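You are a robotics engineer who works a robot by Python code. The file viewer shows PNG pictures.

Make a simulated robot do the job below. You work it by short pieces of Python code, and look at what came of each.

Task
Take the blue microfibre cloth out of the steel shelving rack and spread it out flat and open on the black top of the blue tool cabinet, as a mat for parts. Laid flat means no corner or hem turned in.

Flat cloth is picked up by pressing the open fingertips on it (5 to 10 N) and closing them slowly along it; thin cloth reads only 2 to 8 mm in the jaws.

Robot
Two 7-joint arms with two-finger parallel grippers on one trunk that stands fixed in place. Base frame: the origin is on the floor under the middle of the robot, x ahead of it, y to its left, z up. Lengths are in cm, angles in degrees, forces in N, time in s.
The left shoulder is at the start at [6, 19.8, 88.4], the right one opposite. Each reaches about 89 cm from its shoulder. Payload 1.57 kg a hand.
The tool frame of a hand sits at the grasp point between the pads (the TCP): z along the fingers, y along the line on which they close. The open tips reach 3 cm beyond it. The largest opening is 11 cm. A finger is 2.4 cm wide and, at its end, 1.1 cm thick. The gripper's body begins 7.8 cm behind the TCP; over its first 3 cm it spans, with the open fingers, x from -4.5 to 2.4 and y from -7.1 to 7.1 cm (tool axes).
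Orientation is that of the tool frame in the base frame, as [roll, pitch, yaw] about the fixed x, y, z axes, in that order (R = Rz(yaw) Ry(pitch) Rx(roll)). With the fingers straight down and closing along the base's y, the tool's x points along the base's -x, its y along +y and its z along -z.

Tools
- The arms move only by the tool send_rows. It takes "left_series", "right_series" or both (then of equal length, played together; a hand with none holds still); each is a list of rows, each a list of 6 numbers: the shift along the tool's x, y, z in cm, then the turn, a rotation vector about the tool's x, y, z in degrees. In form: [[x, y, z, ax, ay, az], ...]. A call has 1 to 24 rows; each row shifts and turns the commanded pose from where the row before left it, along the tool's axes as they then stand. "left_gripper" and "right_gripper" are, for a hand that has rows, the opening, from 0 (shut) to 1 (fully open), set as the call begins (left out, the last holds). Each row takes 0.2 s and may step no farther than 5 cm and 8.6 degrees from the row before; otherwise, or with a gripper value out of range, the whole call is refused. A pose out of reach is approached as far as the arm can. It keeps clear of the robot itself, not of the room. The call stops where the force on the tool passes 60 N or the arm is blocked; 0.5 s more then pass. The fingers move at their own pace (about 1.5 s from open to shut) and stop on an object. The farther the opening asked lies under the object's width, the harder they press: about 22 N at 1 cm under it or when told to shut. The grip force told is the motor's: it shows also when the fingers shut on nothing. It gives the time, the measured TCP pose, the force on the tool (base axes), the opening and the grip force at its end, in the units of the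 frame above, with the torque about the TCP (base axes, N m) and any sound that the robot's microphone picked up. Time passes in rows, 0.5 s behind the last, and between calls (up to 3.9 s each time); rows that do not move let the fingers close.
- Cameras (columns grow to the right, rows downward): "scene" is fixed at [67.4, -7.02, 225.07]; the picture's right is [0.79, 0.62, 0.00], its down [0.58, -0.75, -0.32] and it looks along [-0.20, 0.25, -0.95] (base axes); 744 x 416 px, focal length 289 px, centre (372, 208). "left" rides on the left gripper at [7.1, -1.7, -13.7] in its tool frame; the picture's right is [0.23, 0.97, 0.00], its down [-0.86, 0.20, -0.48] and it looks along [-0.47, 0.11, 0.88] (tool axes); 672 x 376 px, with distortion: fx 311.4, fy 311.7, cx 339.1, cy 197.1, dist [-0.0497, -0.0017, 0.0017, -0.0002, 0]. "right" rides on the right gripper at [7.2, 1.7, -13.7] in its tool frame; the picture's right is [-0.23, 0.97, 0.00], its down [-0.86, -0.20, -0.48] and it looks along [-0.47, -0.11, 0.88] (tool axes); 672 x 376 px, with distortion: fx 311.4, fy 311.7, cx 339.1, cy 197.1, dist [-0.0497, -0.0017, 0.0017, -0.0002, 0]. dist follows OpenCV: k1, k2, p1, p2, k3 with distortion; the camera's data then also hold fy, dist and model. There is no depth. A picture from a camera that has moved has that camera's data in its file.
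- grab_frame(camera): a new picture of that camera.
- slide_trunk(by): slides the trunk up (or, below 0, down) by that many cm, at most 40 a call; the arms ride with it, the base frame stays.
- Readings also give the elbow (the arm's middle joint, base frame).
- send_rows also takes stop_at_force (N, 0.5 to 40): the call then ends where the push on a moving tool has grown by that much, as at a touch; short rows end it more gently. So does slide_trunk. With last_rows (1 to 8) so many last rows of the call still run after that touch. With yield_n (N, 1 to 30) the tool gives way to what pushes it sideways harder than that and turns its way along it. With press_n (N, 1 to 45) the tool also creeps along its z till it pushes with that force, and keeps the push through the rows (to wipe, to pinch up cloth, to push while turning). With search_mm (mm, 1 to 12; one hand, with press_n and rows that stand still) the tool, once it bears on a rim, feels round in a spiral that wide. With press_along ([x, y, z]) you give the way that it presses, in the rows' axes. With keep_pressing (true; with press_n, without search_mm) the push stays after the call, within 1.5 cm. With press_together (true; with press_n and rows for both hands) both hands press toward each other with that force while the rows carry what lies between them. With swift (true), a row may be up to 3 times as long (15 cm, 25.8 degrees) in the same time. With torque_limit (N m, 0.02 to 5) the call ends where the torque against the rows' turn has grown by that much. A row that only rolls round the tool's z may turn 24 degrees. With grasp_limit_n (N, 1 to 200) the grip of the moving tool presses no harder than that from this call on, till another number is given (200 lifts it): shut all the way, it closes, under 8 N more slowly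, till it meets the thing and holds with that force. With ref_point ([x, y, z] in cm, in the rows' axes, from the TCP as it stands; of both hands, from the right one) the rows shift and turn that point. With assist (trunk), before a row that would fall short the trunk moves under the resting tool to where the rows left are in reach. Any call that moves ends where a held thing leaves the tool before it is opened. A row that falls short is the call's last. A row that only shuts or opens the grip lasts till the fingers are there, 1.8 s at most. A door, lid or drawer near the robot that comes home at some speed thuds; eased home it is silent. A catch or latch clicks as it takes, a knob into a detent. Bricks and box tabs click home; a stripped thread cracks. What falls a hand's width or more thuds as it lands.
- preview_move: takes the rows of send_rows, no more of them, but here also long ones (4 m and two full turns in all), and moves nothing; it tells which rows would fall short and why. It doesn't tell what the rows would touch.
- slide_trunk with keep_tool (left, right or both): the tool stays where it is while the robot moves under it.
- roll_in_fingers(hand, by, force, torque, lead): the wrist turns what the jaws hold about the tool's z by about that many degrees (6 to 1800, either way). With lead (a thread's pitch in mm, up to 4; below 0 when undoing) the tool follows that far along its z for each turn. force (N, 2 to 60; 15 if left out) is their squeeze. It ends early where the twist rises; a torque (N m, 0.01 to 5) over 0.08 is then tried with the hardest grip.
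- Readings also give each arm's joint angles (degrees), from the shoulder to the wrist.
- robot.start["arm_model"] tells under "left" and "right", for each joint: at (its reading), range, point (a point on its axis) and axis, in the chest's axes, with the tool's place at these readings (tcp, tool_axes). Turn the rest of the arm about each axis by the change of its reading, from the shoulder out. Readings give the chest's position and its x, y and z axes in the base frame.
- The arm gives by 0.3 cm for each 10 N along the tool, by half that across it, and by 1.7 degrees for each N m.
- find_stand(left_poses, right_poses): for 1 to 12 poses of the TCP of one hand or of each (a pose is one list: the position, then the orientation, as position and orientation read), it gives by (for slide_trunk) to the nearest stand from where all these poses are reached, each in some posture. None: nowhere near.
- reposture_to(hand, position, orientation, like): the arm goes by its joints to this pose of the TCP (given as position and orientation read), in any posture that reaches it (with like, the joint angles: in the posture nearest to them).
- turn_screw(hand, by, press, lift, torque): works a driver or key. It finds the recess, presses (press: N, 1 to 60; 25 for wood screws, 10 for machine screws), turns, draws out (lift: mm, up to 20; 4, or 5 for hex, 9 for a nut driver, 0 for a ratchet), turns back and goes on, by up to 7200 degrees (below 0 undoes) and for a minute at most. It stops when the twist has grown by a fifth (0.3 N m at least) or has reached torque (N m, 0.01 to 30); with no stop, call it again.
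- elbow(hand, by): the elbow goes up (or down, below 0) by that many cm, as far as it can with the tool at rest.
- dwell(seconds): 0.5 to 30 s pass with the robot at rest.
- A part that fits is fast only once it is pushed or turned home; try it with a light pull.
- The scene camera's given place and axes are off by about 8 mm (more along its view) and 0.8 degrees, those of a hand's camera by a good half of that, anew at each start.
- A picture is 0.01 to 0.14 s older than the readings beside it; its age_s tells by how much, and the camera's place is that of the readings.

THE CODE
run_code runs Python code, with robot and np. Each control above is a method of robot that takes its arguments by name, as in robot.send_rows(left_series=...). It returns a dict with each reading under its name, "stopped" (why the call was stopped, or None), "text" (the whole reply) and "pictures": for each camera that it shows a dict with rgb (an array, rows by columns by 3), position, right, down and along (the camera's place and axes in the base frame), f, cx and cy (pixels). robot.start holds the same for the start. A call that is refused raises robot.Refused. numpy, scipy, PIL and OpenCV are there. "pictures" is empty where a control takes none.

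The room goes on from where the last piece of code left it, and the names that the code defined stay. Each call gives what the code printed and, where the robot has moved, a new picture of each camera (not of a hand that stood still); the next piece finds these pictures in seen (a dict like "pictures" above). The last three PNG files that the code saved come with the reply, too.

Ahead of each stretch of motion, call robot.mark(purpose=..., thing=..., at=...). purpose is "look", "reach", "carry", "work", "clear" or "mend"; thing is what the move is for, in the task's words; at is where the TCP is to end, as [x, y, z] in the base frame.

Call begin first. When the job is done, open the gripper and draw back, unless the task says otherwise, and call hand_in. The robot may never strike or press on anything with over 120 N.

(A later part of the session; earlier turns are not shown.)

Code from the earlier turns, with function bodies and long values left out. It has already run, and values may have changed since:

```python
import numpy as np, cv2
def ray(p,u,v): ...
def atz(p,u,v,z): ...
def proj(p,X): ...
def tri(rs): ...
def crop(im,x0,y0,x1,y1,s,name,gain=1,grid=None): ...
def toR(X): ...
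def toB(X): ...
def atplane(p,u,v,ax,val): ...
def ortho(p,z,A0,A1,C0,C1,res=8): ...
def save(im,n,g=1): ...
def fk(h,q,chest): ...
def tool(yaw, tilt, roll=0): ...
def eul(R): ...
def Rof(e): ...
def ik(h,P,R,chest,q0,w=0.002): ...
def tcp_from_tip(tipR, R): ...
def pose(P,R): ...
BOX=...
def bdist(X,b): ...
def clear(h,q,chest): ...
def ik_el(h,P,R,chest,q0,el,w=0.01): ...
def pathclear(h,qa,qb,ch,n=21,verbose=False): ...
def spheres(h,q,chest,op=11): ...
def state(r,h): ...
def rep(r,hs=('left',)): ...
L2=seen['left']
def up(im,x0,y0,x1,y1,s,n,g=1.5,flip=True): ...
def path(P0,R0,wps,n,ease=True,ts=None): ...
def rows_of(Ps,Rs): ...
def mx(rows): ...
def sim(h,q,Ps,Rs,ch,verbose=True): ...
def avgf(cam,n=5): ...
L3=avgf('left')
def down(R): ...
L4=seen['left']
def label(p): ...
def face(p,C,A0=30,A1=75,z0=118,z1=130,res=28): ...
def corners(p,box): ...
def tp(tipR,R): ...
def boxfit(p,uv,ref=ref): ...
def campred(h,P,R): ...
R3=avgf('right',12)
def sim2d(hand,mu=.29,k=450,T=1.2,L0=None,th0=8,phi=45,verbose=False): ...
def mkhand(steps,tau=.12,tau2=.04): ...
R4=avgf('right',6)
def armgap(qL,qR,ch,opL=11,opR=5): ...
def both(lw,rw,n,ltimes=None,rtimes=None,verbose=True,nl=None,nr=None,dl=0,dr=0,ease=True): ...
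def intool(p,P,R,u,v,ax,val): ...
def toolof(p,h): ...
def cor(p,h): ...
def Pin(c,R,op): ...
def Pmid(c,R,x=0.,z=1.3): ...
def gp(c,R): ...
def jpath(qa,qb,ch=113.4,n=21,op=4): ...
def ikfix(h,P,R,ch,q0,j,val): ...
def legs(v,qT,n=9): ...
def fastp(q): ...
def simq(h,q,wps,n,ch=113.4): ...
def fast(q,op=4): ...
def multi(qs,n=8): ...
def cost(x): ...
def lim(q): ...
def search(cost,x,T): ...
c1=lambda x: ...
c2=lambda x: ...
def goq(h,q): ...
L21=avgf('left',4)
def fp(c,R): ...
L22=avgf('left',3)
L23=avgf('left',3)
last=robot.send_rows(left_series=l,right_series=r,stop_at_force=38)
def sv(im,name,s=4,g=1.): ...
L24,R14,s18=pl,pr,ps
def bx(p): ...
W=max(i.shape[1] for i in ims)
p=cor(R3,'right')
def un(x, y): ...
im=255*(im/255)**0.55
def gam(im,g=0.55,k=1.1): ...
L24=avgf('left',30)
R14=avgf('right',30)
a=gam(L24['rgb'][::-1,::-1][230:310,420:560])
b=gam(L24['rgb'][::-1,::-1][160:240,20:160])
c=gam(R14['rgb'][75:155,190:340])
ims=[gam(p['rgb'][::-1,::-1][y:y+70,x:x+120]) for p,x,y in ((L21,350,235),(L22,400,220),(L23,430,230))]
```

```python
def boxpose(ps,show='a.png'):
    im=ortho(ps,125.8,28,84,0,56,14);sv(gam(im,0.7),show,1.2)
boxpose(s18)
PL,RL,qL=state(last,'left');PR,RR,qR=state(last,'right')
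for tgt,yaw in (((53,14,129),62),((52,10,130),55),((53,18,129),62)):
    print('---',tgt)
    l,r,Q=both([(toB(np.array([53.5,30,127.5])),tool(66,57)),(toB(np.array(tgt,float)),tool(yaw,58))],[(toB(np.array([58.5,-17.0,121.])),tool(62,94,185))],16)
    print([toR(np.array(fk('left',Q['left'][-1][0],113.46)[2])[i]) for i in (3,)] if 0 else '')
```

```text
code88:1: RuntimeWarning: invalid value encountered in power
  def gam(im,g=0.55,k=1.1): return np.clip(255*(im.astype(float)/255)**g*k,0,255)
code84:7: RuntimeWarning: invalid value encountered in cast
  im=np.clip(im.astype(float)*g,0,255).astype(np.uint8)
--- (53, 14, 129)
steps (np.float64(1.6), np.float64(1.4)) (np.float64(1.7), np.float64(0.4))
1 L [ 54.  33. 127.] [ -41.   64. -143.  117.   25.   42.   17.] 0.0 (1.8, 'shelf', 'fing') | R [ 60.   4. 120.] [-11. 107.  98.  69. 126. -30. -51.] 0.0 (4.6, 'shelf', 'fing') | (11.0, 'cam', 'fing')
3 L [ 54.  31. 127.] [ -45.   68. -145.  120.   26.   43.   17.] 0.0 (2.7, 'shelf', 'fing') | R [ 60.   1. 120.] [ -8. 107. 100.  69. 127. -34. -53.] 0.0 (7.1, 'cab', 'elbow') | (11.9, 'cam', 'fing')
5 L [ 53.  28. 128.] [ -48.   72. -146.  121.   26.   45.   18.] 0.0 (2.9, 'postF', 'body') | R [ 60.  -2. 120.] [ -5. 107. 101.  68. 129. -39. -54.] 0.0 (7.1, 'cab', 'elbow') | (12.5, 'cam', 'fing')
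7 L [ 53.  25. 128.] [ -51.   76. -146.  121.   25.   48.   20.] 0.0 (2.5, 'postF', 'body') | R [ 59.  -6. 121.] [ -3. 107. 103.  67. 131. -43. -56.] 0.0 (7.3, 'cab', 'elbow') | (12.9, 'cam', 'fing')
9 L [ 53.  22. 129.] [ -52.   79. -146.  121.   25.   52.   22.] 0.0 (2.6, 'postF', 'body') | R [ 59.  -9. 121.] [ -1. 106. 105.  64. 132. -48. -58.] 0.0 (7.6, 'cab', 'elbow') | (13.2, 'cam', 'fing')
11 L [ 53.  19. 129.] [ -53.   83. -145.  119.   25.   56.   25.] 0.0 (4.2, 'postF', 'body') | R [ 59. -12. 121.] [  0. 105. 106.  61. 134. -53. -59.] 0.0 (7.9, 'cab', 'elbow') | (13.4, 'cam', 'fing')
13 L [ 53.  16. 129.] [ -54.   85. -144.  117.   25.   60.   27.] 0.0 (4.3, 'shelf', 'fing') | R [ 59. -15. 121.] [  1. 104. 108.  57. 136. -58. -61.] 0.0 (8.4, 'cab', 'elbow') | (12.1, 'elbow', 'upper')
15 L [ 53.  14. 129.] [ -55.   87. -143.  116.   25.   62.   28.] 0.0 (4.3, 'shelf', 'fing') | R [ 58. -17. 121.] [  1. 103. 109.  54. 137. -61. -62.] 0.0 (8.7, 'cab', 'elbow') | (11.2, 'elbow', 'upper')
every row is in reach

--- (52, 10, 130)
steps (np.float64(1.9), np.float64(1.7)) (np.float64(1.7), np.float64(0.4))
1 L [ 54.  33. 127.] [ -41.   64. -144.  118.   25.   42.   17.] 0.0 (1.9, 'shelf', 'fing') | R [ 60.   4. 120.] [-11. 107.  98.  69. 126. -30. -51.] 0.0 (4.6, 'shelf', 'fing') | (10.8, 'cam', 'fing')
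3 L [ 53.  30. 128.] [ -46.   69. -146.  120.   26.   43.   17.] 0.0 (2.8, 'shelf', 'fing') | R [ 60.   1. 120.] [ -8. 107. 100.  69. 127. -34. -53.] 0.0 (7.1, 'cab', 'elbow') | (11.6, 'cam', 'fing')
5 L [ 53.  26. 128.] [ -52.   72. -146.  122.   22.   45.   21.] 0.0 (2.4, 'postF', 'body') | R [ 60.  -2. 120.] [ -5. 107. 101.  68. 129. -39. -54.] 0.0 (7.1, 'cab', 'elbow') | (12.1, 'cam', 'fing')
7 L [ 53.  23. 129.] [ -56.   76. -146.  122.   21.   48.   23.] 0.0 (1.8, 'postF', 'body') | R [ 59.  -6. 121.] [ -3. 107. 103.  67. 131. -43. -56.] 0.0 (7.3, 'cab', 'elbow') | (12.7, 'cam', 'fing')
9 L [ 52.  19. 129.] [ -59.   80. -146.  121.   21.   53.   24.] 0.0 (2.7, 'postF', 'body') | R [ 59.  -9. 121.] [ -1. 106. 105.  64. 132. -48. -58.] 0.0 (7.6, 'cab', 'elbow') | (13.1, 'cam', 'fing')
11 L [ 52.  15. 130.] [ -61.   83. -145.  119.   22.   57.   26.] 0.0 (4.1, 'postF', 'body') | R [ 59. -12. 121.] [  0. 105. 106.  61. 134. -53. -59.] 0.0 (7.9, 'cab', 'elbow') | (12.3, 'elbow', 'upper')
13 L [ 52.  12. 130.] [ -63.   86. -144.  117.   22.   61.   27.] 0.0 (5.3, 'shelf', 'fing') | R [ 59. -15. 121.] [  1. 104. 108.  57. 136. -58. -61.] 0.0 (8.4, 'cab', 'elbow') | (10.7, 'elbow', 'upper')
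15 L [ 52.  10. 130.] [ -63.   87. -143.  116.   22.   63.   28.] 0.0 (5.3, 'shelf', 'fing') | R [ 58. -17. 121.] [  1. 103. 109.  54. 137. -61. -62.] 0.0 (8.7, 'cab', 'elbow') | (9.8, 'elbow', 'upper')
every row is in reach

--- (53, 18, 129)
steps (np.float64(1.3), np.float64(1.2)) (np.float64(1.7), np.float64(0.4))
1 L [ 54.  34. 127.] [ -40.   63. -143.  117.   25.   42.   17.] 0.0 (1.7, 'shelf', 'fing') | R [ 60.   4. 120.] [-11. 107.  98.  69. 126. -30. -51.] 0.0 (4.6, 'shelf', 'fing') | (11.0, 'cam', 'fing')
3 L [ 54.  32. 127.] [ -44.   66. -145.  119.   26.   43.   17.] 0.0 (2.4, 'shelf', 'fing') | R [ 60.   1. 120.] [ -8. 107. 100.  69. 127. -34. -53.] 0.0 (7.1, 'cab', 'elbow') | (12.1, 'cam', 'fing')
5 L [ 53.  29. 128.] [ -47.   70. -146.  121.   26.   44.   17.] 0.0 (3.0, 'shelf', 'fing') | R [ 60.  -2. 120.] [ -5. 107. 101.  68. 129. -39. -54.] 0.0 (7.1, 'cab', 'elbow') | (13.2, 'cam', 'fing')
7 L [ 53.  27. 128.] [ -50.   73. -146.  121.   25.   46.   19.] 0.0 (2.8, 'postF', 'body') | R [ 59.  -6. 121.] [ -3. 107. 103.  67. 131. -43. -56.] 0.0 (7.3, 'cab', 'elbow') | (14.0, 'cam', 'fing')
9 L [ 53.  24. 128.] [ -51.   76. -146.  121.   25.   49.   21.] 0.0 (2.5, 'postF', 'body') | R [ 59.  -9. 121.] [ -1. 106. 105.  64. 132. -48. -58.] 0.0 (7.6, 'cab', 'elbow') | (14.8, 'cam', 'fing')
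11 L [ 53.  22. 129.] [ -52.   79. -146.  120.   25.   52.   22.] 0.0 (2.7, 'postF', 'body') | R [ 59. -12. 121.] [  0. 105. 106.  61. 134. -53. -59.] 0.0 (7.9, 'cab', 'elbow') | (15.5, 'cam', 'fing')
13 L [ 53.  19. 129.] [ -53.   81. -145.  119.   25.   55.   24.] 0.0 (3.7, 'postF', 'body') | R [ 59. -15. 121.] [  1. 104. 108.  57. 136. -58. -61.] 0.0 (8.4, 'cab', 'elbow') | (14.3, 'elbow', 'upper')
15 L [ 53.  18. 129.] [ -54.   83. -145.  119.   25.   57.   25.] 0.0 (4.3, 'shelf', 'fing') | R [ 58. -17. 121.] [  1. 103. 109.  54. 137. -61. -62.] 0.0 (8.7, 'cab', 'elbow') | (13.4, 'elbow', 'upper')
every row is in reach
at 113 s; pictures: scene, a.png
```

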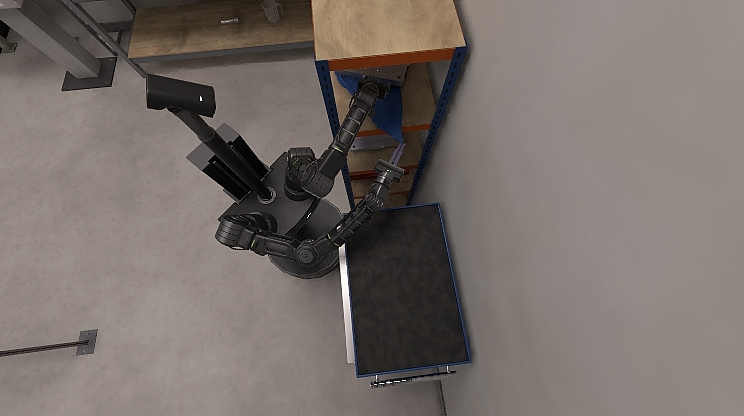

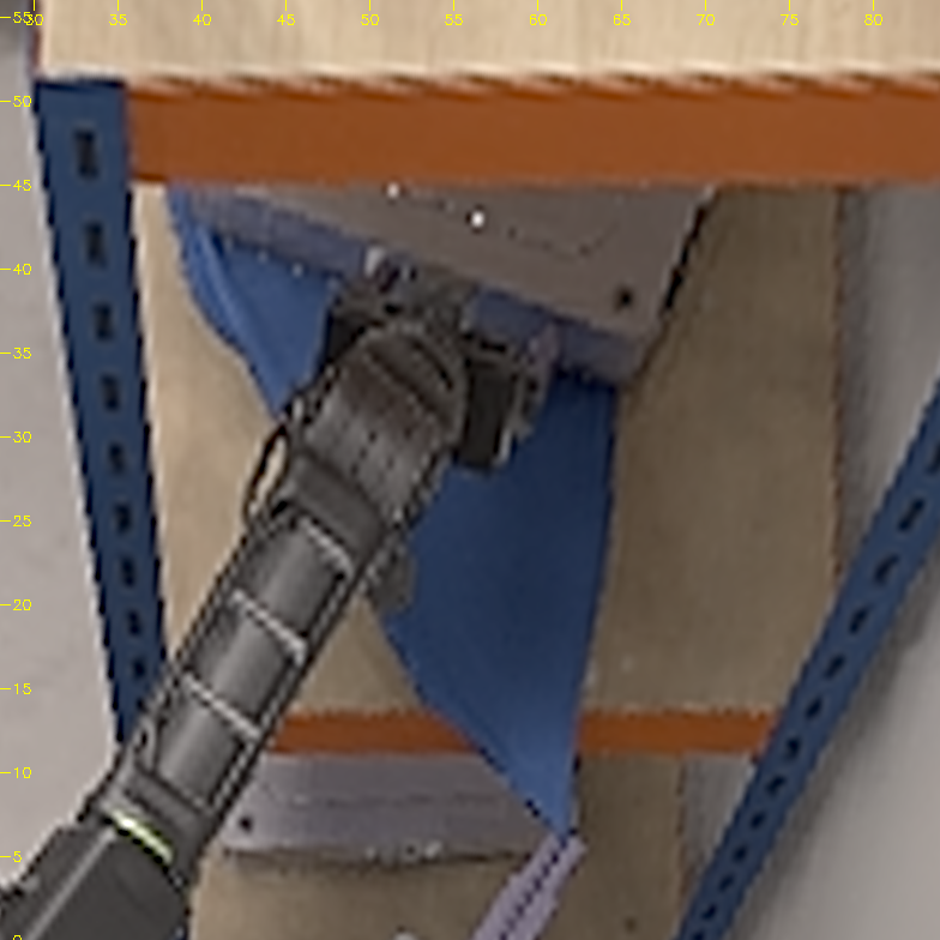

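```python
l,r,Q=both([(toB(np.array([54.6,31,128.5])),tool(67,57)),(toB(np.array([55.5,16,131.])),tool(64,56))],[(toB(np.array([58.8,-12.0,121.5])),tool(62,94,185))],16,dr=1)
robot.mark(purpose='mend',thing='blue microfibre cloth',at=[float(x) for x in toB(np.array([58.8,-12.0,121.5]))])
last=robot.send_rows(left_series=l,right_series=r,stop_at_force=25)
rep(last,('left','right'))
print('FL',toR(np.array(last['left_ft_force'])),'FR',toR(np.array(last['right_ft_force'])))
def gam(im,g=0.55,k=1.1): return np.clip(255*(np.clip(im.astype(float),0,255)/255)**g*k,0,255)
s19=avgf('scene',8);boxpose(s19)
```

```text
steps (np.float64(1.5), np.float64(1.2)) (np.float64(1.4), np.float64(0.4))
1 L [ 54.  34. 127.] [ -40.   63. -143.  116.   25.   43.   18.] 0.0 (2.2, 'shelf', 'fing') | R [ 60.   5. 120.] [-12. 107.  98.  68. 126. -29. -51.] 0.0 (3.5, 'shelf', 'fing') | (10.4, 'cam', 'fing')
3 L [ 55.  31. 128.] [ -43.   66. -145.  116.   26.   44.   18.] 0.0 (3.7, 'shelf', 'fing') | R [ 60.   3. 120.] [-10. 107.  99.  68. 127. -32. -52.] 0.0 (5.6, 'shelf', 'fing') | (11.0, 'cam', 'fing')
5 L [ 55.  29. 129.] [ -45.   69. -145.  116.   26.   46.   19.] 0.0 (4.4, 'shelf', 'fing') | R [ 60.   0. 121.] [ -7. 107. 100.  68. 128. -35. -53.] 0.0 (7.2, 'cab', 'elbow') | (11.3, 'cam', 'fing')
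7 L [ 55.  26. 130.] [ -46.   72. -145.  115.   26.   50.   21.] 0.0 (4.6, 'postF', 'body') | R [ 60.  -2. 121.] [ -5. 107. 102.  67. 129. -40. -54.] 0.0 (7.3, 'cab', 'elbow') | (11.5, 'cam', 'fing')
9 L [ 55.  23. 130.] [ -47.   74. -145.  113.   25.   54.   22.] 0.0 (4.8, 'postF', 'body') | R [ 59.  -5. 121.] [ -3. 107. 103.  66. 131. -44. -56.] 0.0 (7.5, 'cab', 'elbow') | (11.7, 'cam', 'fing')
11 L [ 55.  20. 131.] [ -48.   77. -145.  111.   25.   59.   25.] 0.0 (5.7, 'postF', 'body') | R [ 59.  -8. 121.] [ -2. 106. 105.  64. 132. -48. -57.] 0.0 (7.8, 'cab', 'elbow') | (11.7, 'cam', 'fing')
13 L [ 55.  18. 131.] [ -49.   79. -144.  109.   25.   63.   27.] 0.0 (6.3, 'shelf', 'fing') | R [ 59. -11. 121.] [ -1. 105. 106.  61. 134. -52. -58.] 0.0 (8.1, 'cab', 'elbow') | (11.5, 'cam', 'fing')
15 L [ 56.  16. 131.] [ -49.   80. -144.  108.   25.   65.   28.] 0.0 (6.3, 'shelf', 'fing') | R [ 59. -12. 122.] [ -1. 105. 107.  60. 135. -55. -59.] 0.0 (8.3, 'cab', 'elbow') | (11.4, 'cam', 'fing')
every row is in reach
left TCP [ 56.17  16.62 131.12] z [ 0.34  0.76 -0.55] y [-0.91  0.41 -0.  ] elbow [ 21.31 -16.19 129.58] [ -50.1   77.2 -141.4  106.5   20.4   63.4   33.4] F [0.5, 0.7, 0.1] op 9.35 0.0 [(6.2, 'shelf', 'fing'), (8.2, 'postF', 'body'), (8.9, 'postB', 'fing')]
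right TCP [ 58.61 -12.13 121.39] z [0.47 0.88 0.07] y [ 0.88 -0.46 -0.09] elbow [ 14.97 -35.31 107.94] [  0.1 105.2 107.3  61.  134.2 -54.3 -58.8] F [-9.1, 7.7, 0.2] op 0.07 21.8 [(8.1, 'cab', 'elbow'), (8.8, 'hand', 'elbow'), (10.8, 'wall', 'fing')]
stopped None chest 113.34 t 121.7
FL [0.85 0.14 0.1 ] FR [-0.99 11.88  0.2 ]
at 122 s; pictures: scene, right, left, a.png
```

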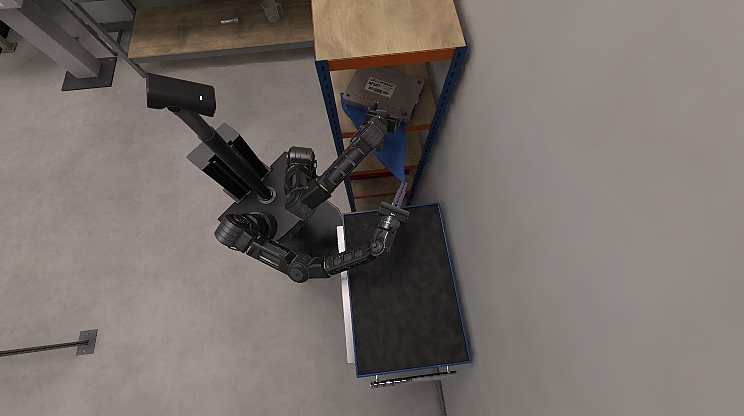

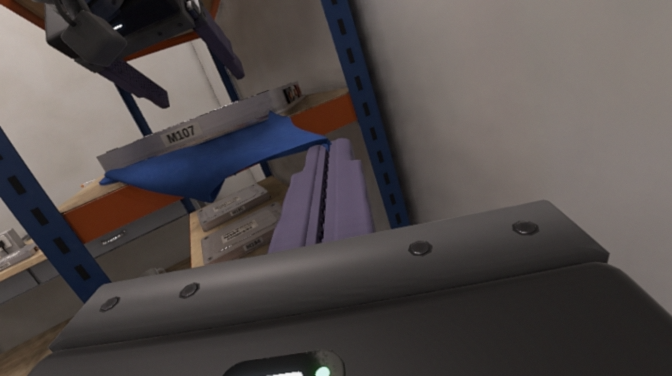

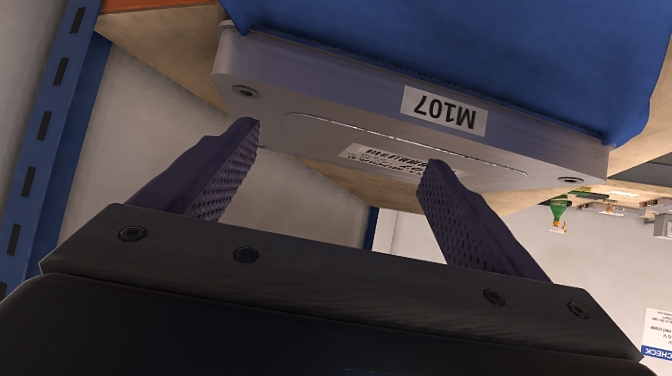

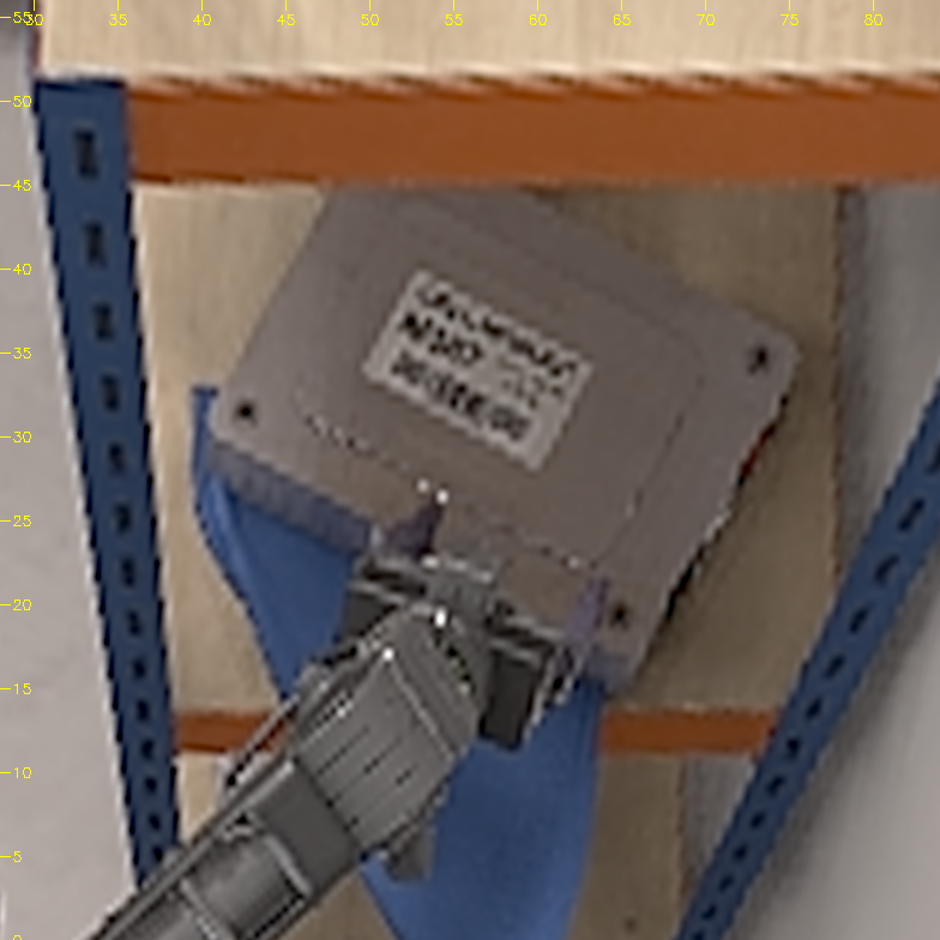

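```python
L25=avgf('left',20);R15=avgf('right',20)
sv(gam(L25['rgb'][::-1,::-1][250:376,330:580]),'a.png',6)
sv(gam(R15['rgb'][70:215,85:345]),'b.png',5.5)
sv(gam(L25['rgb'][::-1,::-1][170:376,0:200]),'c.png',5)
c=cor(L25,'left')
for n,(u,v) in dict(holeR=(245,92),holeL=(571,180),lab_tl=(400,114),lab_tr=(485,137)).items(): print(n,atplane(c,u,v,2,125.9))
```

```text
holeR [ 64.59  18.35 125.9 ]
holeL [ 41.94  30.42 125.9 ]
lab_tl [ 54.85  20.11 125.9 ]
lab_tr [ 49.73  22.63 125.9 ]
at 122 s; pictures: a.png, b.png, c.png
```

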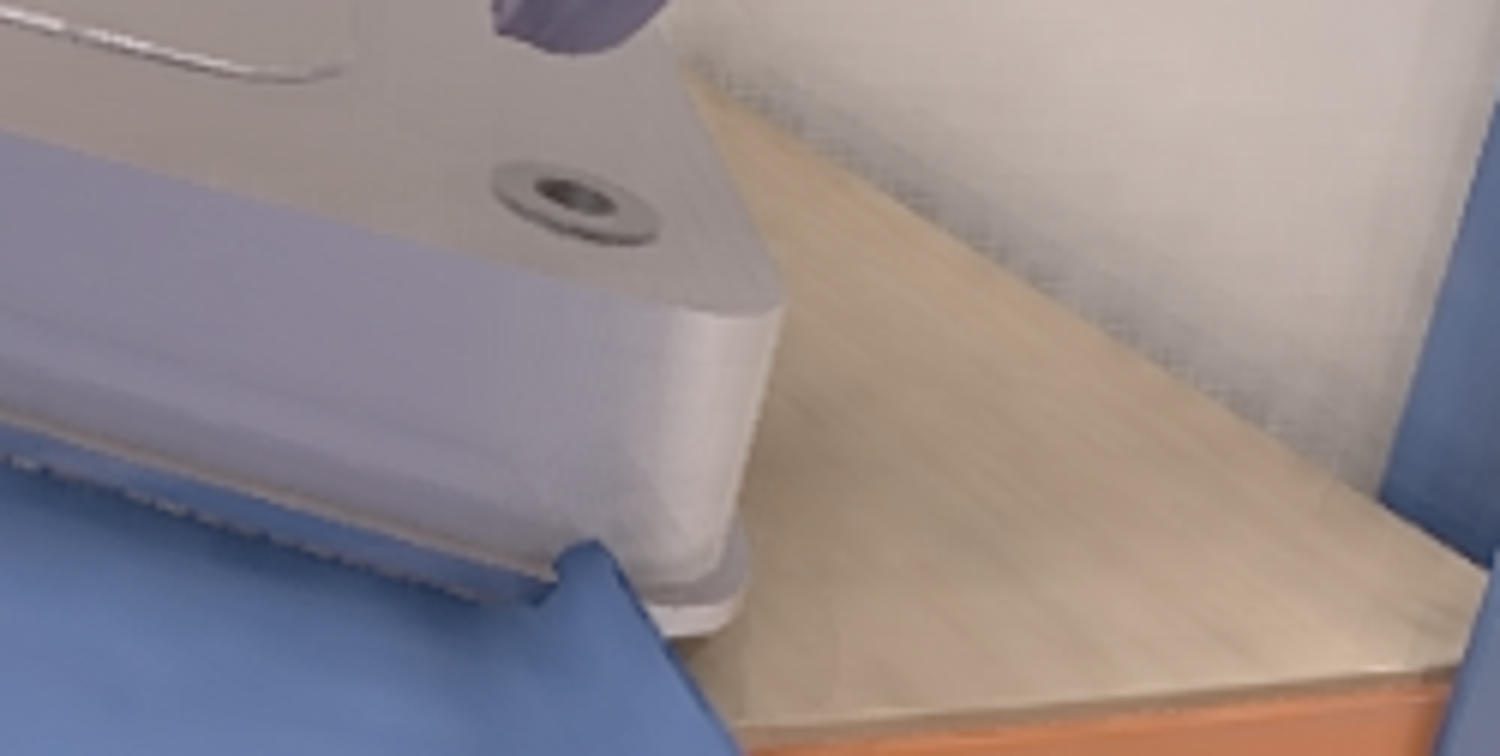

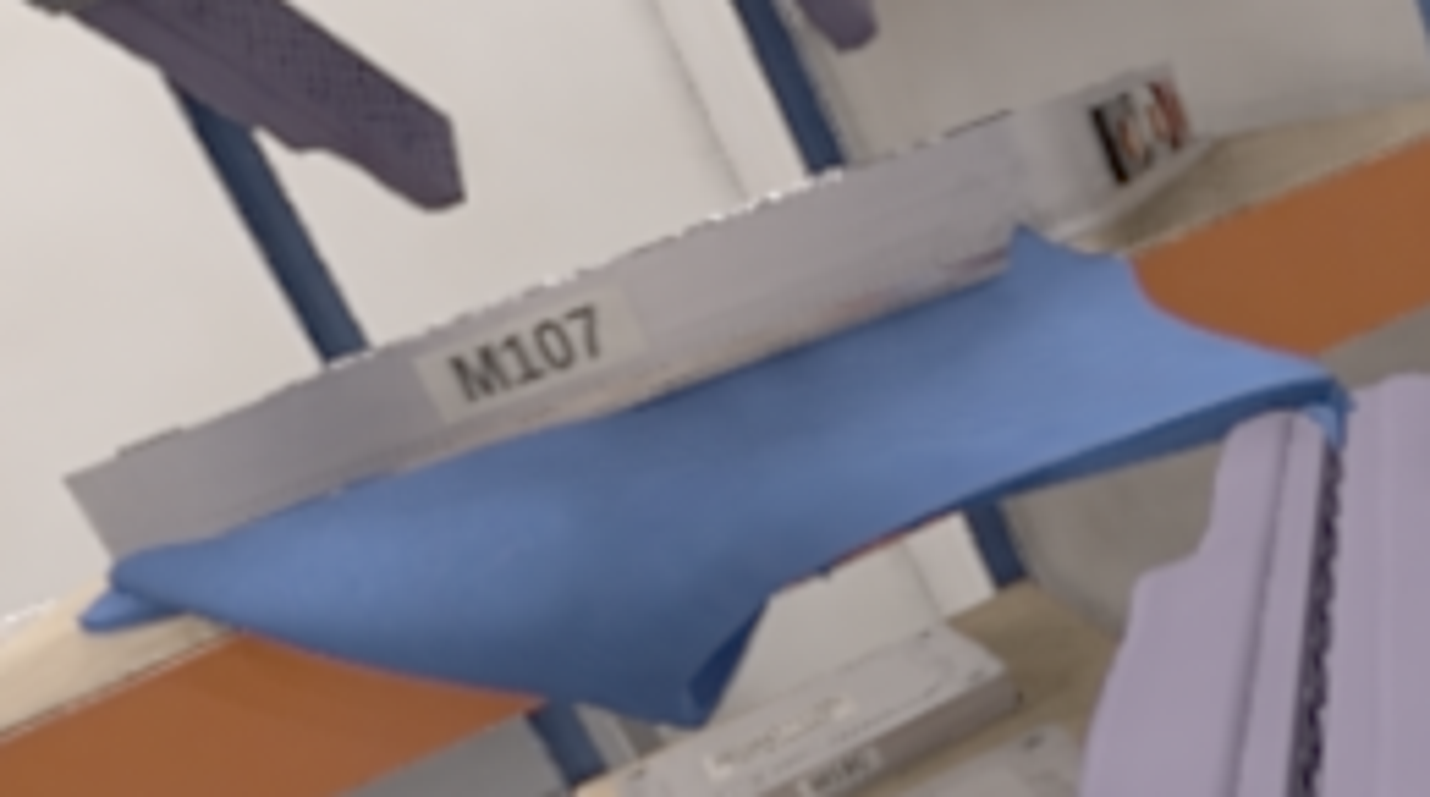

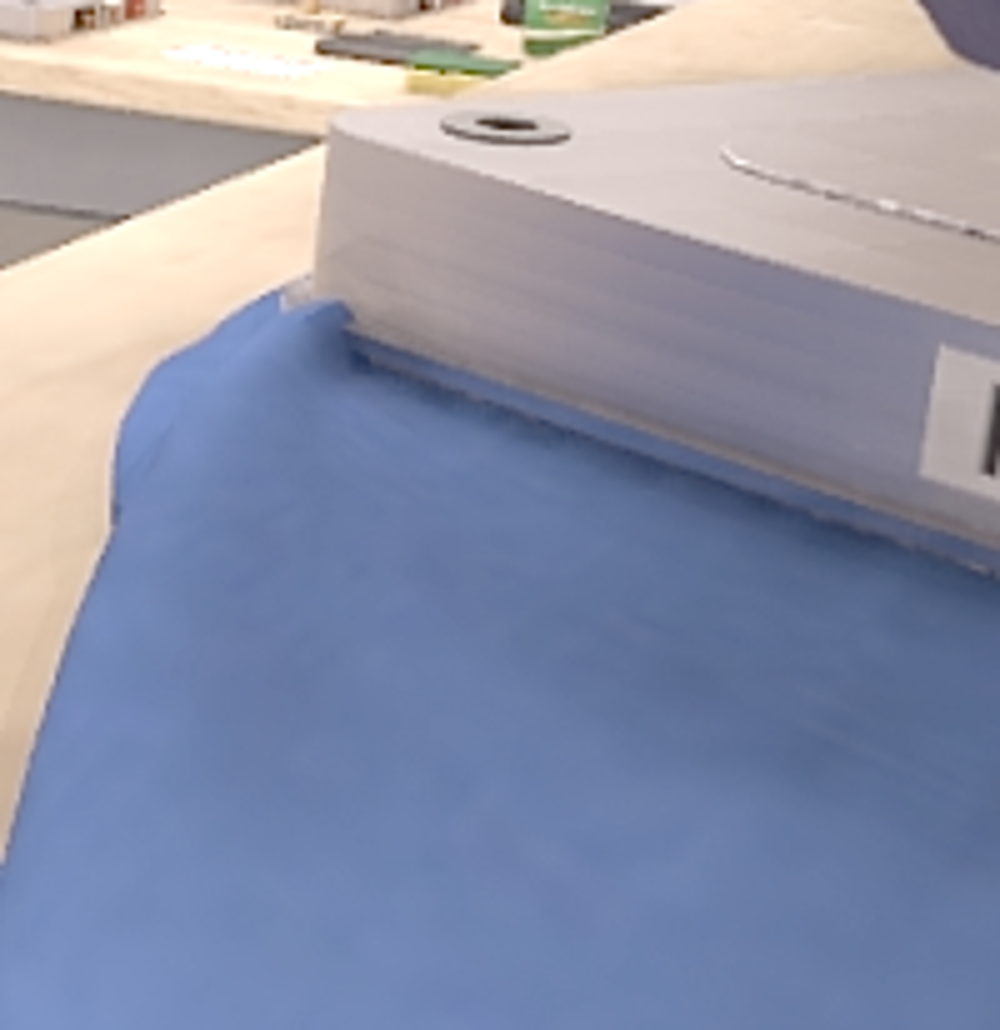

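```python
G2=np.array([0.8,0,2.3])
def g2(c,R): return toB(np.array(c,float))-R@G2
PR,RR,qR=state(last,'right');print(toR(PR+RR@G2))
Ra,Rb,Rc=tool(62,88,185),tool(60,72,185),tool(55,60,185)
rw=[(g2((59.2,-15.3,119.5),Ra),Ra),(g2((59.6,-14,110.5),Rb),Rb),(g2((60,-9.4,102.6),Rc),Rc)]
l,r,Q=both(None,rw,18)
q=Q['right'][-1][0];print(clear('right',q,113.34))
print(BOX)
```

```text
[ 59.73 -10.19 122.36]
steps (np.float64(0.0), np.float64(0.0)) (np.float64(1.6), np.float64(2.9))
1 L [ 56.  17. 131.] [ -50.   77. -141.  106.   20.   63.   33.] 0.0 (6.4, 'shelf', 'fing') | R [ 58. -14. 121.] [  1. 104. 107.  59. 134. -57. -59.] 0.0 (8.6, 'cab', 'elbow') | (12.9, 'cam', 'fing')
3 L [ 56.  17. 131.] [ -50.   77. -141.  106.   20.   63.   33.] 0.0 (6.4, 'shelf', 'fing') | R [ 58. -17. 120.] [  2. 102. 107.  56. 134. -61. -60.] 0.0 (9.2, 'cab', 'elbow') | (15.6, 'cam', 'fing')
5 L [ 56.  17. 131.] [ -50.   77. -141.  106.   20.   63.   33.] 0.0 (6.4, 'shelf', 'fing') | R [ 58. -17. 118.] [  2. 101. 105.  56. 133. -63. -59.] 0.0 (9.5, 'cab', 'elbow') | (17.2, 'elbow', 'upper')
7 L [ 56.  17. 131.] [ -50.   77. -141.  106.   20.   63.   33.] 0.0 (6.4, 'shelf', 'fing') | R [ 58. -17. 115.] [  3. 100. 102.  57. 130. -63. -57.] 0.0 (9.6, 'cab', 'elbow') | (17.3, 'elbow', 'upper')
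9 L [ 56.  17. 131.] [ -50.   77. -141.  106.   20.   63.   33.] 0.0 (6.4, 'shelf', 'fing') | R [ 58. -16. 112.] [  3. 100.  98.  59. 127. -62. -55.] 0.0 (9.6, 'cab', 'elbow') | (17.4, 'elbow', 'upper')
11 L [ 56.  17. 131.] [ -50.   77. -141.  106.   20.   63.   33.] 0.0 (6.4, 'shelf', 'fing') | R [ 58. -16. 109.] [  4.  99.  94.  61. 124. -60. -52.] 0.0 (8.3, 'cab', 'fing') | (17.2, 'elbow', 'elbow')
13 L [ 56.  17. 131.] [ -50.   77. -141.  106.   20.   63.   33.] 0.0 (6.4, 'shelf', 'fing') | R [ 58. -14. 107.] [  4.  98.  90.  65. 120. -57. -47.] 0.0 (5.6, 'cab', 'fing') | (17.0, 'elbow', 'elbow')
15 L [ 56.  17. 131.] [ -50.   77. -141.  106.   20.   63.   33.] 0.0 (6.4, 'shelf', 'fing') | R [ 59. -12. 104.] [  3.  98.  86.  68. 117. -53. -42.] 0.0 (3.2, 'cab', 'fing') | (16.4, 'elbow', 'elbow')
17 L [ 56.  17. 131.] [ -50.   77. -141.  106.   20.   63.   33.] 0.0 (6.4, 'shelf', 'fing') | R [ 59. -11. 103.] [  3.  97.  84.  69. 115. -52. -39.] 0.0 (1.9, 'cab', 'fing') | (15.9, 'elbow', 'elbow')
every row is in reach
[(1.9, 'cab', 'fing'), (9.8, 'hand', 'elbow'), (11.2, 'wall', 'fing')]
{'postF': ((33.3, 14.8, 0), (37.7, 19, 160)), 'postB': ((72.5, 12.8, 0), (79, 19, 160)), 'top': ((33.3, 14.8, 154.8), (79, 18.5, 160)), 'shelf': ((33.3, 15, 118), (79, 130, 122.2)), 'shelf2': ((34.3, 15.8, 80.5), (79.5, 110, 85.2)), 'cab': ((33.7, -78, 0), (79.5, -10.3, 98.3)), 'hand': ((30.3, -73, 20), (34, -16, 96)), 'wall': ((77, -200, 0), (100, 200, 300)), 'board': ((34.3, 15.8, 158), (79.5, 130, 160))}
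at 122 s; pictures: scene
```

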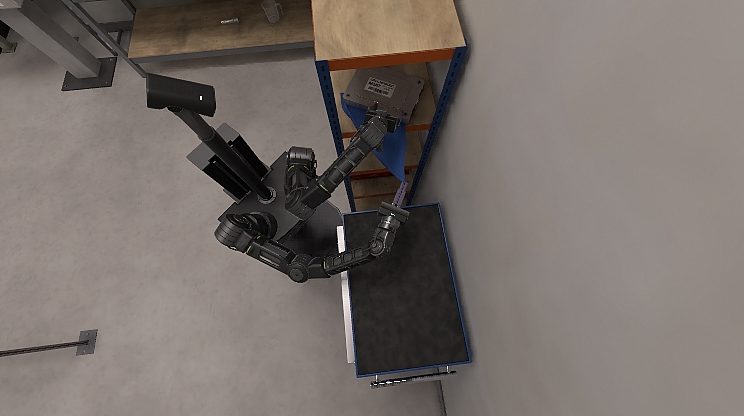

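```python
robot.mark(purpose='mend',thing='blue microfibre cloth',at=[float(x) for x in rw[-1][0]])
last=robot.send_rows(right_series=r,stop_at_force=22)
rep(last,('right',))
print('FR',toR(np.array(last['right_ft_force'])));print(last['text'])
s20=avgf('scene',8);boxpose(s20)
L26=avgf('left',8);sv(gam(L26['rgb'][::-1,::-1]),'b.png',2)
```

```text
right TCP [ 58.45 -11.23 103.6 ] z [ 0.5   0.72 -0.48] y [ 0.79 -0.6  -0.08] elbow [ 13.94 -37.61 109.6 ] [  3.3  97.6  84.6  69.5 115.3 -51.  -39.1] F [-7.8, 8.7, 11.0] op 0.06 22.0 [(2.5, 'cab', 'fing'), (9.8, 'hand', 'elbow'), (11.3, 'wall', 'fing')]
stopped None chest 113.4 t 131.4
FR [ 0.64 11.67 11.  ]
t: 131.4
left_position: [27.92, 51.44, 131.11]
left_orientation: [-179.5, 56.5, -68.5]
left_ft_force: [-0.1, -0.3, 0.8]
left_wrist_torque: [0.01, -0.01, 0.0]
left_opening: 9.35
left_finger_force: 0.2
left_joint angles: [-50.1, 77.2, -141.4, 106.5, 20.5, 63.4, 33.4]
left_elbow: [26.51, 3.62, 129.58]
right_position: [49.27, 33.39, 103.6]
right_orientation: [-170.9, -60.9, 89.7]
right_ft_force: [-7.8, 8.7, 11.0]
right_wrist_torque: [0.25, 0.05, 0.15]
right_opening: 0.06
right_finger_force: 22.0
right_joint angles: [3.3, 97.6, 84.6, 69.5, 115.3, -51.0, -39.1]
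right_elbow: [36.45, -16.74, 109.6]
right joints allow a turn about the tool's z of: [230.0, -130.0]
trunk travel left (down, up): [-58.2, 0.8]
chest position: [0.06, 0.1, 113.4]
chest axes: [[1.0, 0.0001, -0.0004], [-0.0001, 1.0, -0.0012], [0.0004, 0.0012, 1.0]]
at 132 s; pictures: scene, right, a.png, b.png
```

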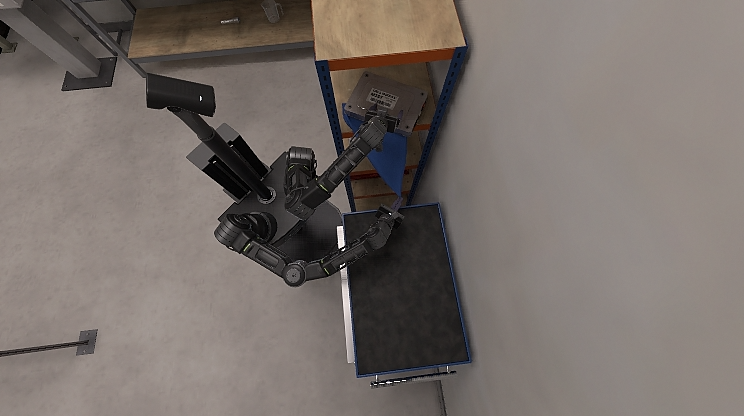

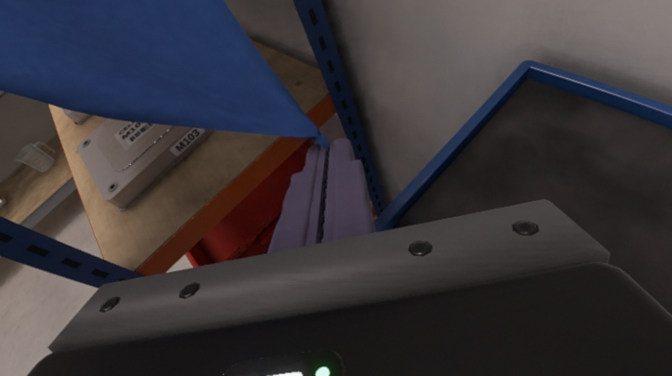

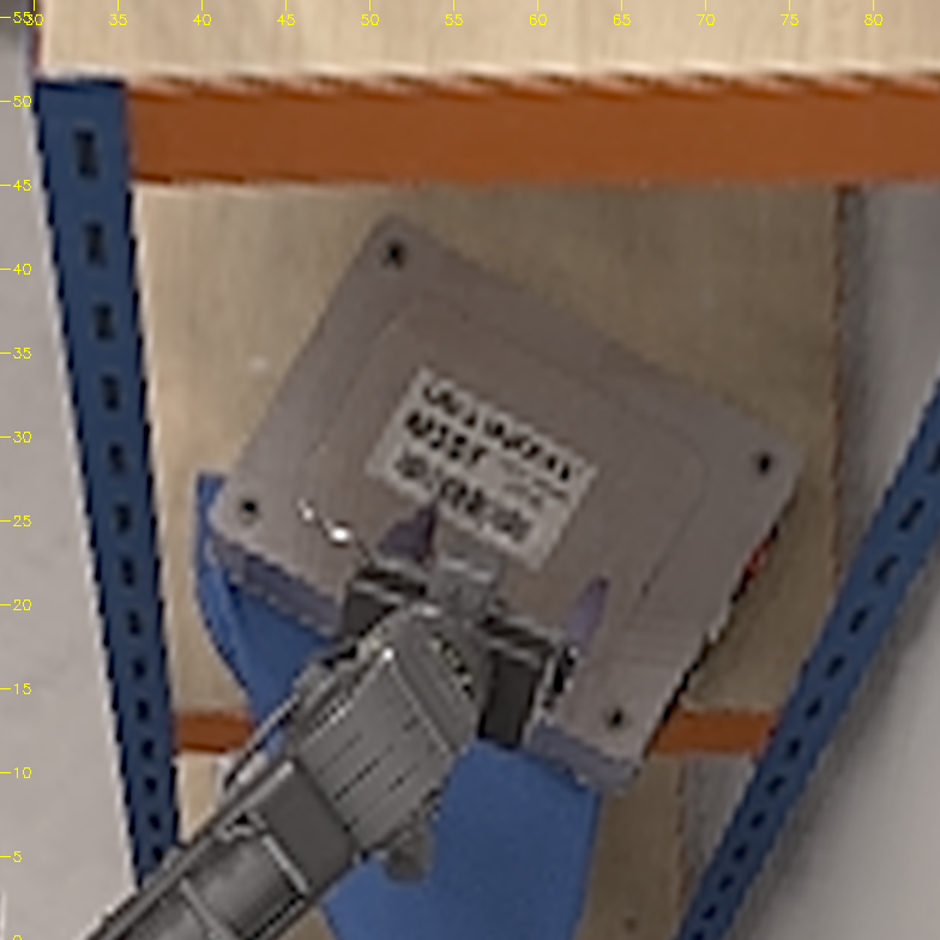

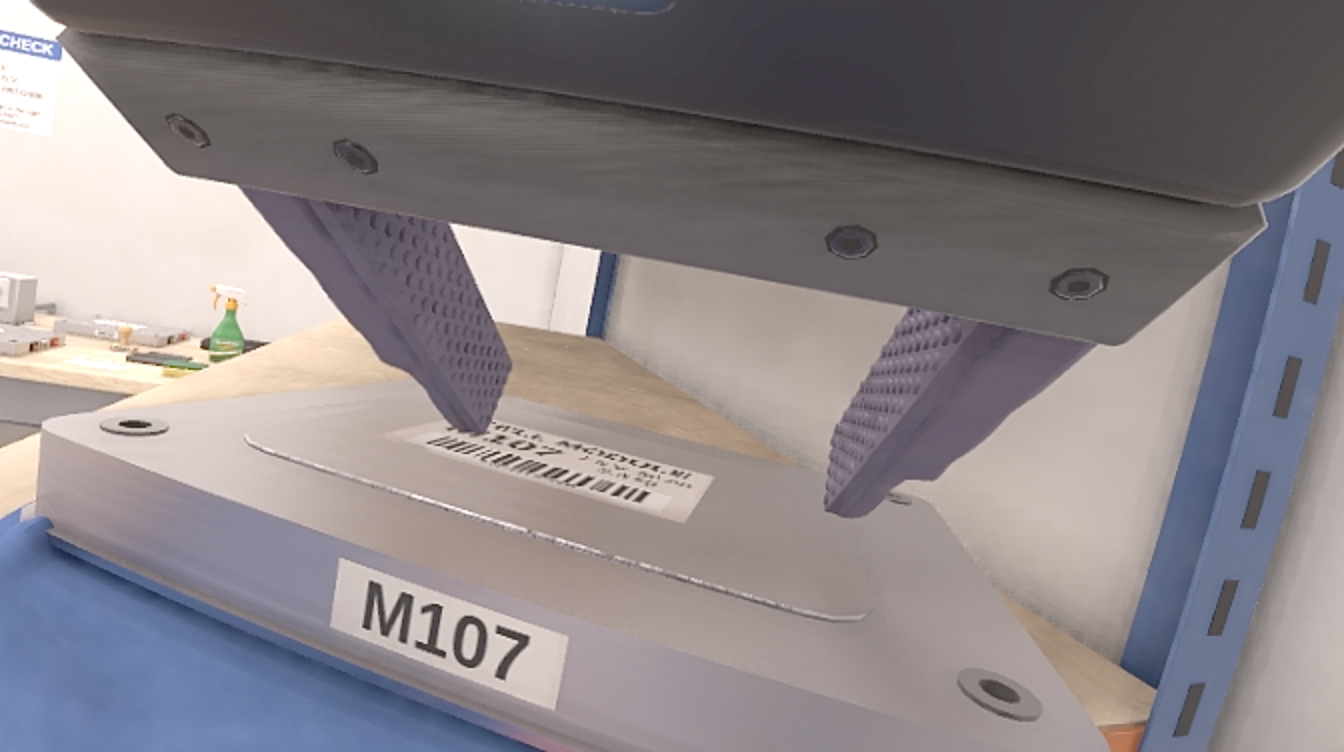

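```python
for yaw,tilt in ((35,45),(25,48),(45,40)):
    Ra,Rb=tool((55+yaw)/2,(60+tilt)/2,185),tool(yaw,tilt,185)
    rw=[(g2((60.3,-2,99.5),Ra),Ra),(g2((60.5,5,95),Rb),Rb),(g2((60.3,4.2,88.5),Rb),Rb)]
    print('---',yaw,tilt)
    l,r,Q=both(None,rw,14,verbose=False)
    for q,e,P in Q['right'][1::2]: print(toR(P).round(1),q.round(0),round(e,1),clear('right',q,113.4),toR(fk('right',q,113.4)[2][3]).round(0))
    print(robot.preview_move(right_series=r)['text'])
```

```text
--- 35 45
[ 58.5  -9.2 102.8] [  2.  96.  81.  73. 112. -47. -31.] 0.0 [(1.6, 'cab', 'fing'), (10.4, 'hand', 'elbow'), (11.4, 'wall', 'fing')] [ 15. -37. 111.]
[ 58.6  -5.8 101.3] [ -2.  93.  75.  76. 105. -42. -17.] 0.0 [(0.6, 'cab', 'fing'), (11.6, 'wall', 'fing'), (11.8, 'hand', 'elbow')] [ 16. -36. 113.]
[58.6 -2.2 99.7] [ -9.  90.  69.  78.  97. -39.   1.] 0.0 [(1.9, 'cab', 'fing'), (11.9, 'wall', 'fing'), (13.4, 'hand', 'elbow')] [ 17. -34. 115.]
[58.7  2.1 97.9] [-17.  89.  64.  76.  89. -39.  18.] 0.0 [(3.3, 'cab', 'body'), (12.3, 'wall', 'fing'), (12.7, 'shelf2', 'fing')] [ 19. -30. 117.]
[58.7  3.8 95.6] [-21.  90.  61.  74.  86. -39.  26.] 0.0 [(3.4, 'cab', 'body'), (9.7, 'shelf2', 'fing'), (12.6, 'wall', 'fing')] [ 20. -28. 117.]
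[58.6  3.6 92. ] [-20.  92.  59.  74.  83. -36.  27.] 0.0 [(1.5, 'cab', 'body'), (7.1, 'shelf2', 'fing'), (11.5, 'hand', 'elbow')] [ 20. -28. 115.]
[58.5  3.  89.6] [-19.  94.  57.  74.  81. -34.  27.] 0.0 [(-0.2, 'cab', 'body'), (6.2, 'shelf2', 'fing'), (9.7, 'hand', 'fore')] [ 20. -29. 114.]
every row is in reach
--- 25 48
[ 58.5  -9.4 102.9] [  3.  96.  81.  74. 111. -46. -30.] 0.0 [(1.7, 'cab', 'fing'), (10.5, 'hand', 'elbow'), (11.5, 'wall', 'fing')] [ 14. -38. 111.]
[ 58.5  -6.1 101.5] [ -1.  91.  73.  80. 102. -38. -11.] 0.0 [(0.5, 'cab', 'fing'), (11.8, 'wall', 'fing'), (12.1, 'hand', 'elbow')] [ 15. -37. 113.]
[58.5 -2.6 99.8] [ -7.  87.  66.  83.  88. -34.  14.] 0.0 [(1.4, 'cab', 'fing'), (12.4, 'wall', 'fing'), (13.9, 'hand', 'elbow')] [ 16. -35. 116.]
[58.5  1.8 98.1] [-16.  88.  63.  82.  73. -38.  39.] 0.0 [(3.2, 'cab', 'body'), (13.0, 'shelf2', 'fing'), (13.1, 'wall', 'fing')] [ 18. -31. 117.]
[58.4  4.1 95.9] [-21.  90.  61.  80.  67. -42.  50.] 0.0 [(4.3, 'cab', 'body'), (9.7, 'shelf2', 'fing'), (10.8, 'postF', 'body')] [ 20. -28. 117.]
[58.4  3.9 92.2] [-20.  93.  59.  80.  62. -40.  53.] 0.0 [(2.6, 'cab', 'body'), (6.8, 'shelf2', 'fing'), (10.9, 'postF', 'body')] [ 20. -28. 115.]
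[58.2  3.3 89.4] [-19.  95.  57.  80.  59. -38.  55.] 0.0 [(1.2, 'cab', 'body'), (5.6, 'shelf2', 'fing'), (8.8, 'hand', 'fore')] [ 20. -28. 113.]
every row is in reach
--- 45 40
[ 58.6  -9.3 102.8] [  1.  96.  82.  71. 113. -49. -33.] 0.0 [(1.6, 'cab', 'fing'), (10.5, 'hand', 'elbow'), (11.3, 'wall', 'fing')] [ 15. -37. 111.]
[ 58.7  -5.9 101.4] [ -4.  94.  77.  72. 108. -47. -23.] 0.0 [(0.8, 'cab', 'fing'), (11.3, 'wall', 'fing'), (11.8, 'hand', 'elbow')] [ 16. -35. 113.]
[58.8 -2.2 99.8] [-11.  92.  72.  70. 104. -46. -13.] 0.0 [(2.3, 'cab', 'fing'), (11.4, 'wall', 'fing'), (13.1, 'hand', 'elbow')] [ 18. -33. 114.]
[58.9  2.  98. ] [-20.  92.  69.  66. 101. -48.  -4.] 0.0 [(3.7, 'cab', 'body'), (11.6, 'wall', 'fing'), (13.0, 'shelf2', 'fing')] [ 20. -29. 116.]
[59.   3.6 95.7] [-23.  94.  67.  63. 100. -48.  -1.] 0.0 [(3.5, 'cab', 'body'), (10.1, 'shelf2', 'fing'), (11.7, 'wall', 'fing')] [ 20. -26. 115.]
[58.9  3.3 92.2] [-22.  96.  65.  63.  98. -45.  -1.] 0.0 [(1.7, 'cab', 'body'), (7.7, 'shelf2', 'fing'), (11.0, 'hand', 'elbow')] [ 20. -27. 114.]
[58.8  2.8 89.7] [-21.  98.  63.  63.  97. -43.  -2.] 0.0 [(-0.3, 'cab', 'body'), (6.8, 'shelf2', 'fing'), (9.3, 'hand', 'elbow')] [ 20. -27. 112.]
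every row is in reach
at 132 s; pictures: scene
```

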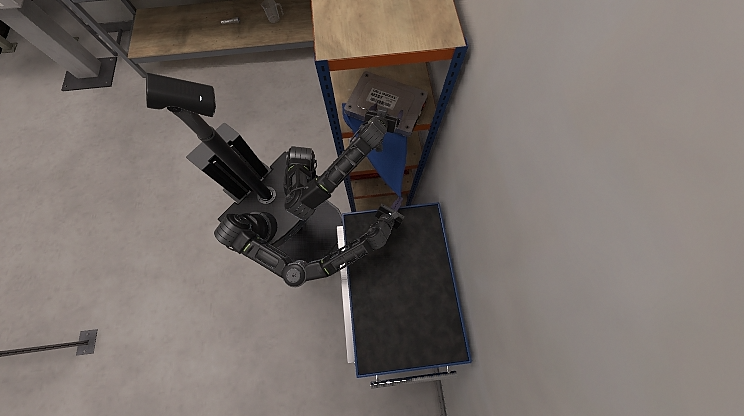

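```python
Ra,Rb=tool(42,52,185),tool(28,44,185)
rw=[(g2((60.3,0,101.5),Ra),Ra),(g2((60.6,7.5,96.5),Rb),Rb)]
l,r,Q=both(None,rw,9,verbose=False)
for q,e,P in Q['right'][1::2]: print(toR(P).round(1),q.round(0),round(e,1),clear('right',q,113.4))
print(mx(r))
q,e=ik('right',g2((60.5,7.2,87.5),Rb),Rb,113.4,Q['right'][-1][0],w=0.01);print(q,e,clear('right',q,113.4))
robot.mark(purpose='mend',thing='blue microfibre cloth',at=[float(x) for x in g2((60.5,7.2,87.5),Rb)])
last=robot.send_rows(right_series=r)
rep(last,('right',));print('FR',toR(np.array(last['right_ft_force'])))
P,R,q=state(last,'right')
q2,e=ik('right',g2((60.5,7.2,87.5),Rb),Rb,113.4,q,w=0.01);c=clear('right',q2,113.4);print(c)
if c[0][0]>1.5 and last['stopped'] is None:
    l,r,Q=both(None,[(g2((60.5,7.2,87.5),Rb),Rb)],16,verbose=False,ease=False)
    last=robot.send_rows(right_series=r,stop_at_force=40)
    rep(last,('right',));print('FR',toR(np.array(last['right_ft_force'])));print(last['text'])
s21=avgf('scene',8);boxpose(s21)
L27=avgf('left',8);sv(gam(L27['rgb'][::-1,::-1]),'b.png',2)
```

```text
[ 58.5  -7.7 103.4] [  0.  94.  79.  75. 109. -45. -25.] 0.0 [(2.2, 'cab', 'fing'), (11.5, 'wall', 'fing'), (11.6, 'hand', 'elbow')]
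[ 58.5  -2.9 102.6] [ -7.  88.  72.  78.  99. -39.  -2.] 0.0 [(3.4, 'cab', 'fing'), (11.9, 'wall', 'fing'), (14.4, 'hand', 'elbow')]
[ 58.6   1.6 101.1] [-16.  86.  66.  78.  89. -39.  20.] 0.0 [(5.5, 'cab', 'body'), (12.4, 'wall', 'fing'), (14.6, 'shelf', 'body')]
[58.6  5.6 98.4] [-25.  87.  61.  74.  82. -42.  36.] 0.0 [(6.8, 'cab', 'body'), (10.8, 'postF', 'body'), (11.0, 'shelf', 'body')]
(np.float64(2.5), np.float64(4.3))
[-26.36  95.19  54.64  71.69  71.76 -36.49  45.13] 0.009205705038195964 [(2.7, 'shelf2', 'fing'), (4.0, 'cab', 'body'), (9.9, 'postF', 'body')]
right TCP [58.87  5.9  97.17] z [ 0.61  0.31 -0.73] y [ 0.4  -0.92 -0.06] elbow [ 19.93 -25.04 119.76] [-28.6  86.   56.9  72.3  83.7 -41.4  40.2] F [-0.1, 0.5, 7.5] op 0.06 22.0 [(6.7, 'cab', 'body'), (10.1, 'shelf2', 'fing'), (10.4, 'postF', 'body')]
stopped None chest 113.33 t 133.9
FR [0.28 0.42 7.5 ]
[(2.7, 'shelf2', 'fing'), (4.0, 'cab', 'body'), (9.9, 'postF', 'body')]
right TCP [59.08  6.7  93.9 ] z [ 0.66  0.36 -0.66] y [ 0.42 -0.9  -0.07] elbow [ 20.   -25.1  118.13] [-27.6  88.2  52.7  74.9  73.3 -33.   49.2] F [-1.5, 2.1, 22.2] op 0.05 22.5 [(5.2, 'cab', 'body'), (6.9, 'shelf2', 'fing'), (9.9, 'postF', 'body')]
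stopped stopped in row 15 (right hand): the force on the tool changed by as much as was asked; the commanded pose now lies on the row's line, as far along as the tool got chest 113.36 t 138.0
FR [ 0.42  2.55 22.2 ]
t: 138.0
left_position: [27.86, 51.4, 131.1]
left_orientation: [-179.5, 56.6, -68.5]
left_ft_force: [-0.7, -0.9, -0.1]
left_wrist_torque: [-0.01, 0.0, 0.03]
left_opening: 9.35
left_finger_force: 0.1
left_joint angles: [-50.1, 77.2, -141.4, 106.4, 20.4, 63.4, 33.4]
left_elbow: [26.51, 3.62, 129.58]
right_position: [37.04, 46.51, 93.9]
right_orientation: [-174.3, -48.2, 65.7]
right_ft_force: [-1.5, 2.1, 22.2]
right_wrist_torque: [0.47, -0.16, 0.05]
right_opening: 0.05
right_finger_force: 22.5
right_joint angles: [-27.6, 88.2, 52.7, 74.9, 73.3, -33.0, 49.2]
right_elbow: [31.89, -3.6, 118.13]
right joints allow a turn about the tool's z of: [140.0, -90.0]
trunk travel left (down, up): [-58.2, 0.8]
chest position: [0.07, -0.03, 113.36]
chest axes: [[1.0, -0.0001, -0.0004], [0.0001, 1.0, -0.0001], [0.0004, 0.0001, 1.0]]
stopped in row 15 (right hand): the force on the tool changed by as much as was asked; the commanded pose now lies on the row's line, as far along as the tool got
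at 139 s; pictures: scene, right, a.png, b.png
```

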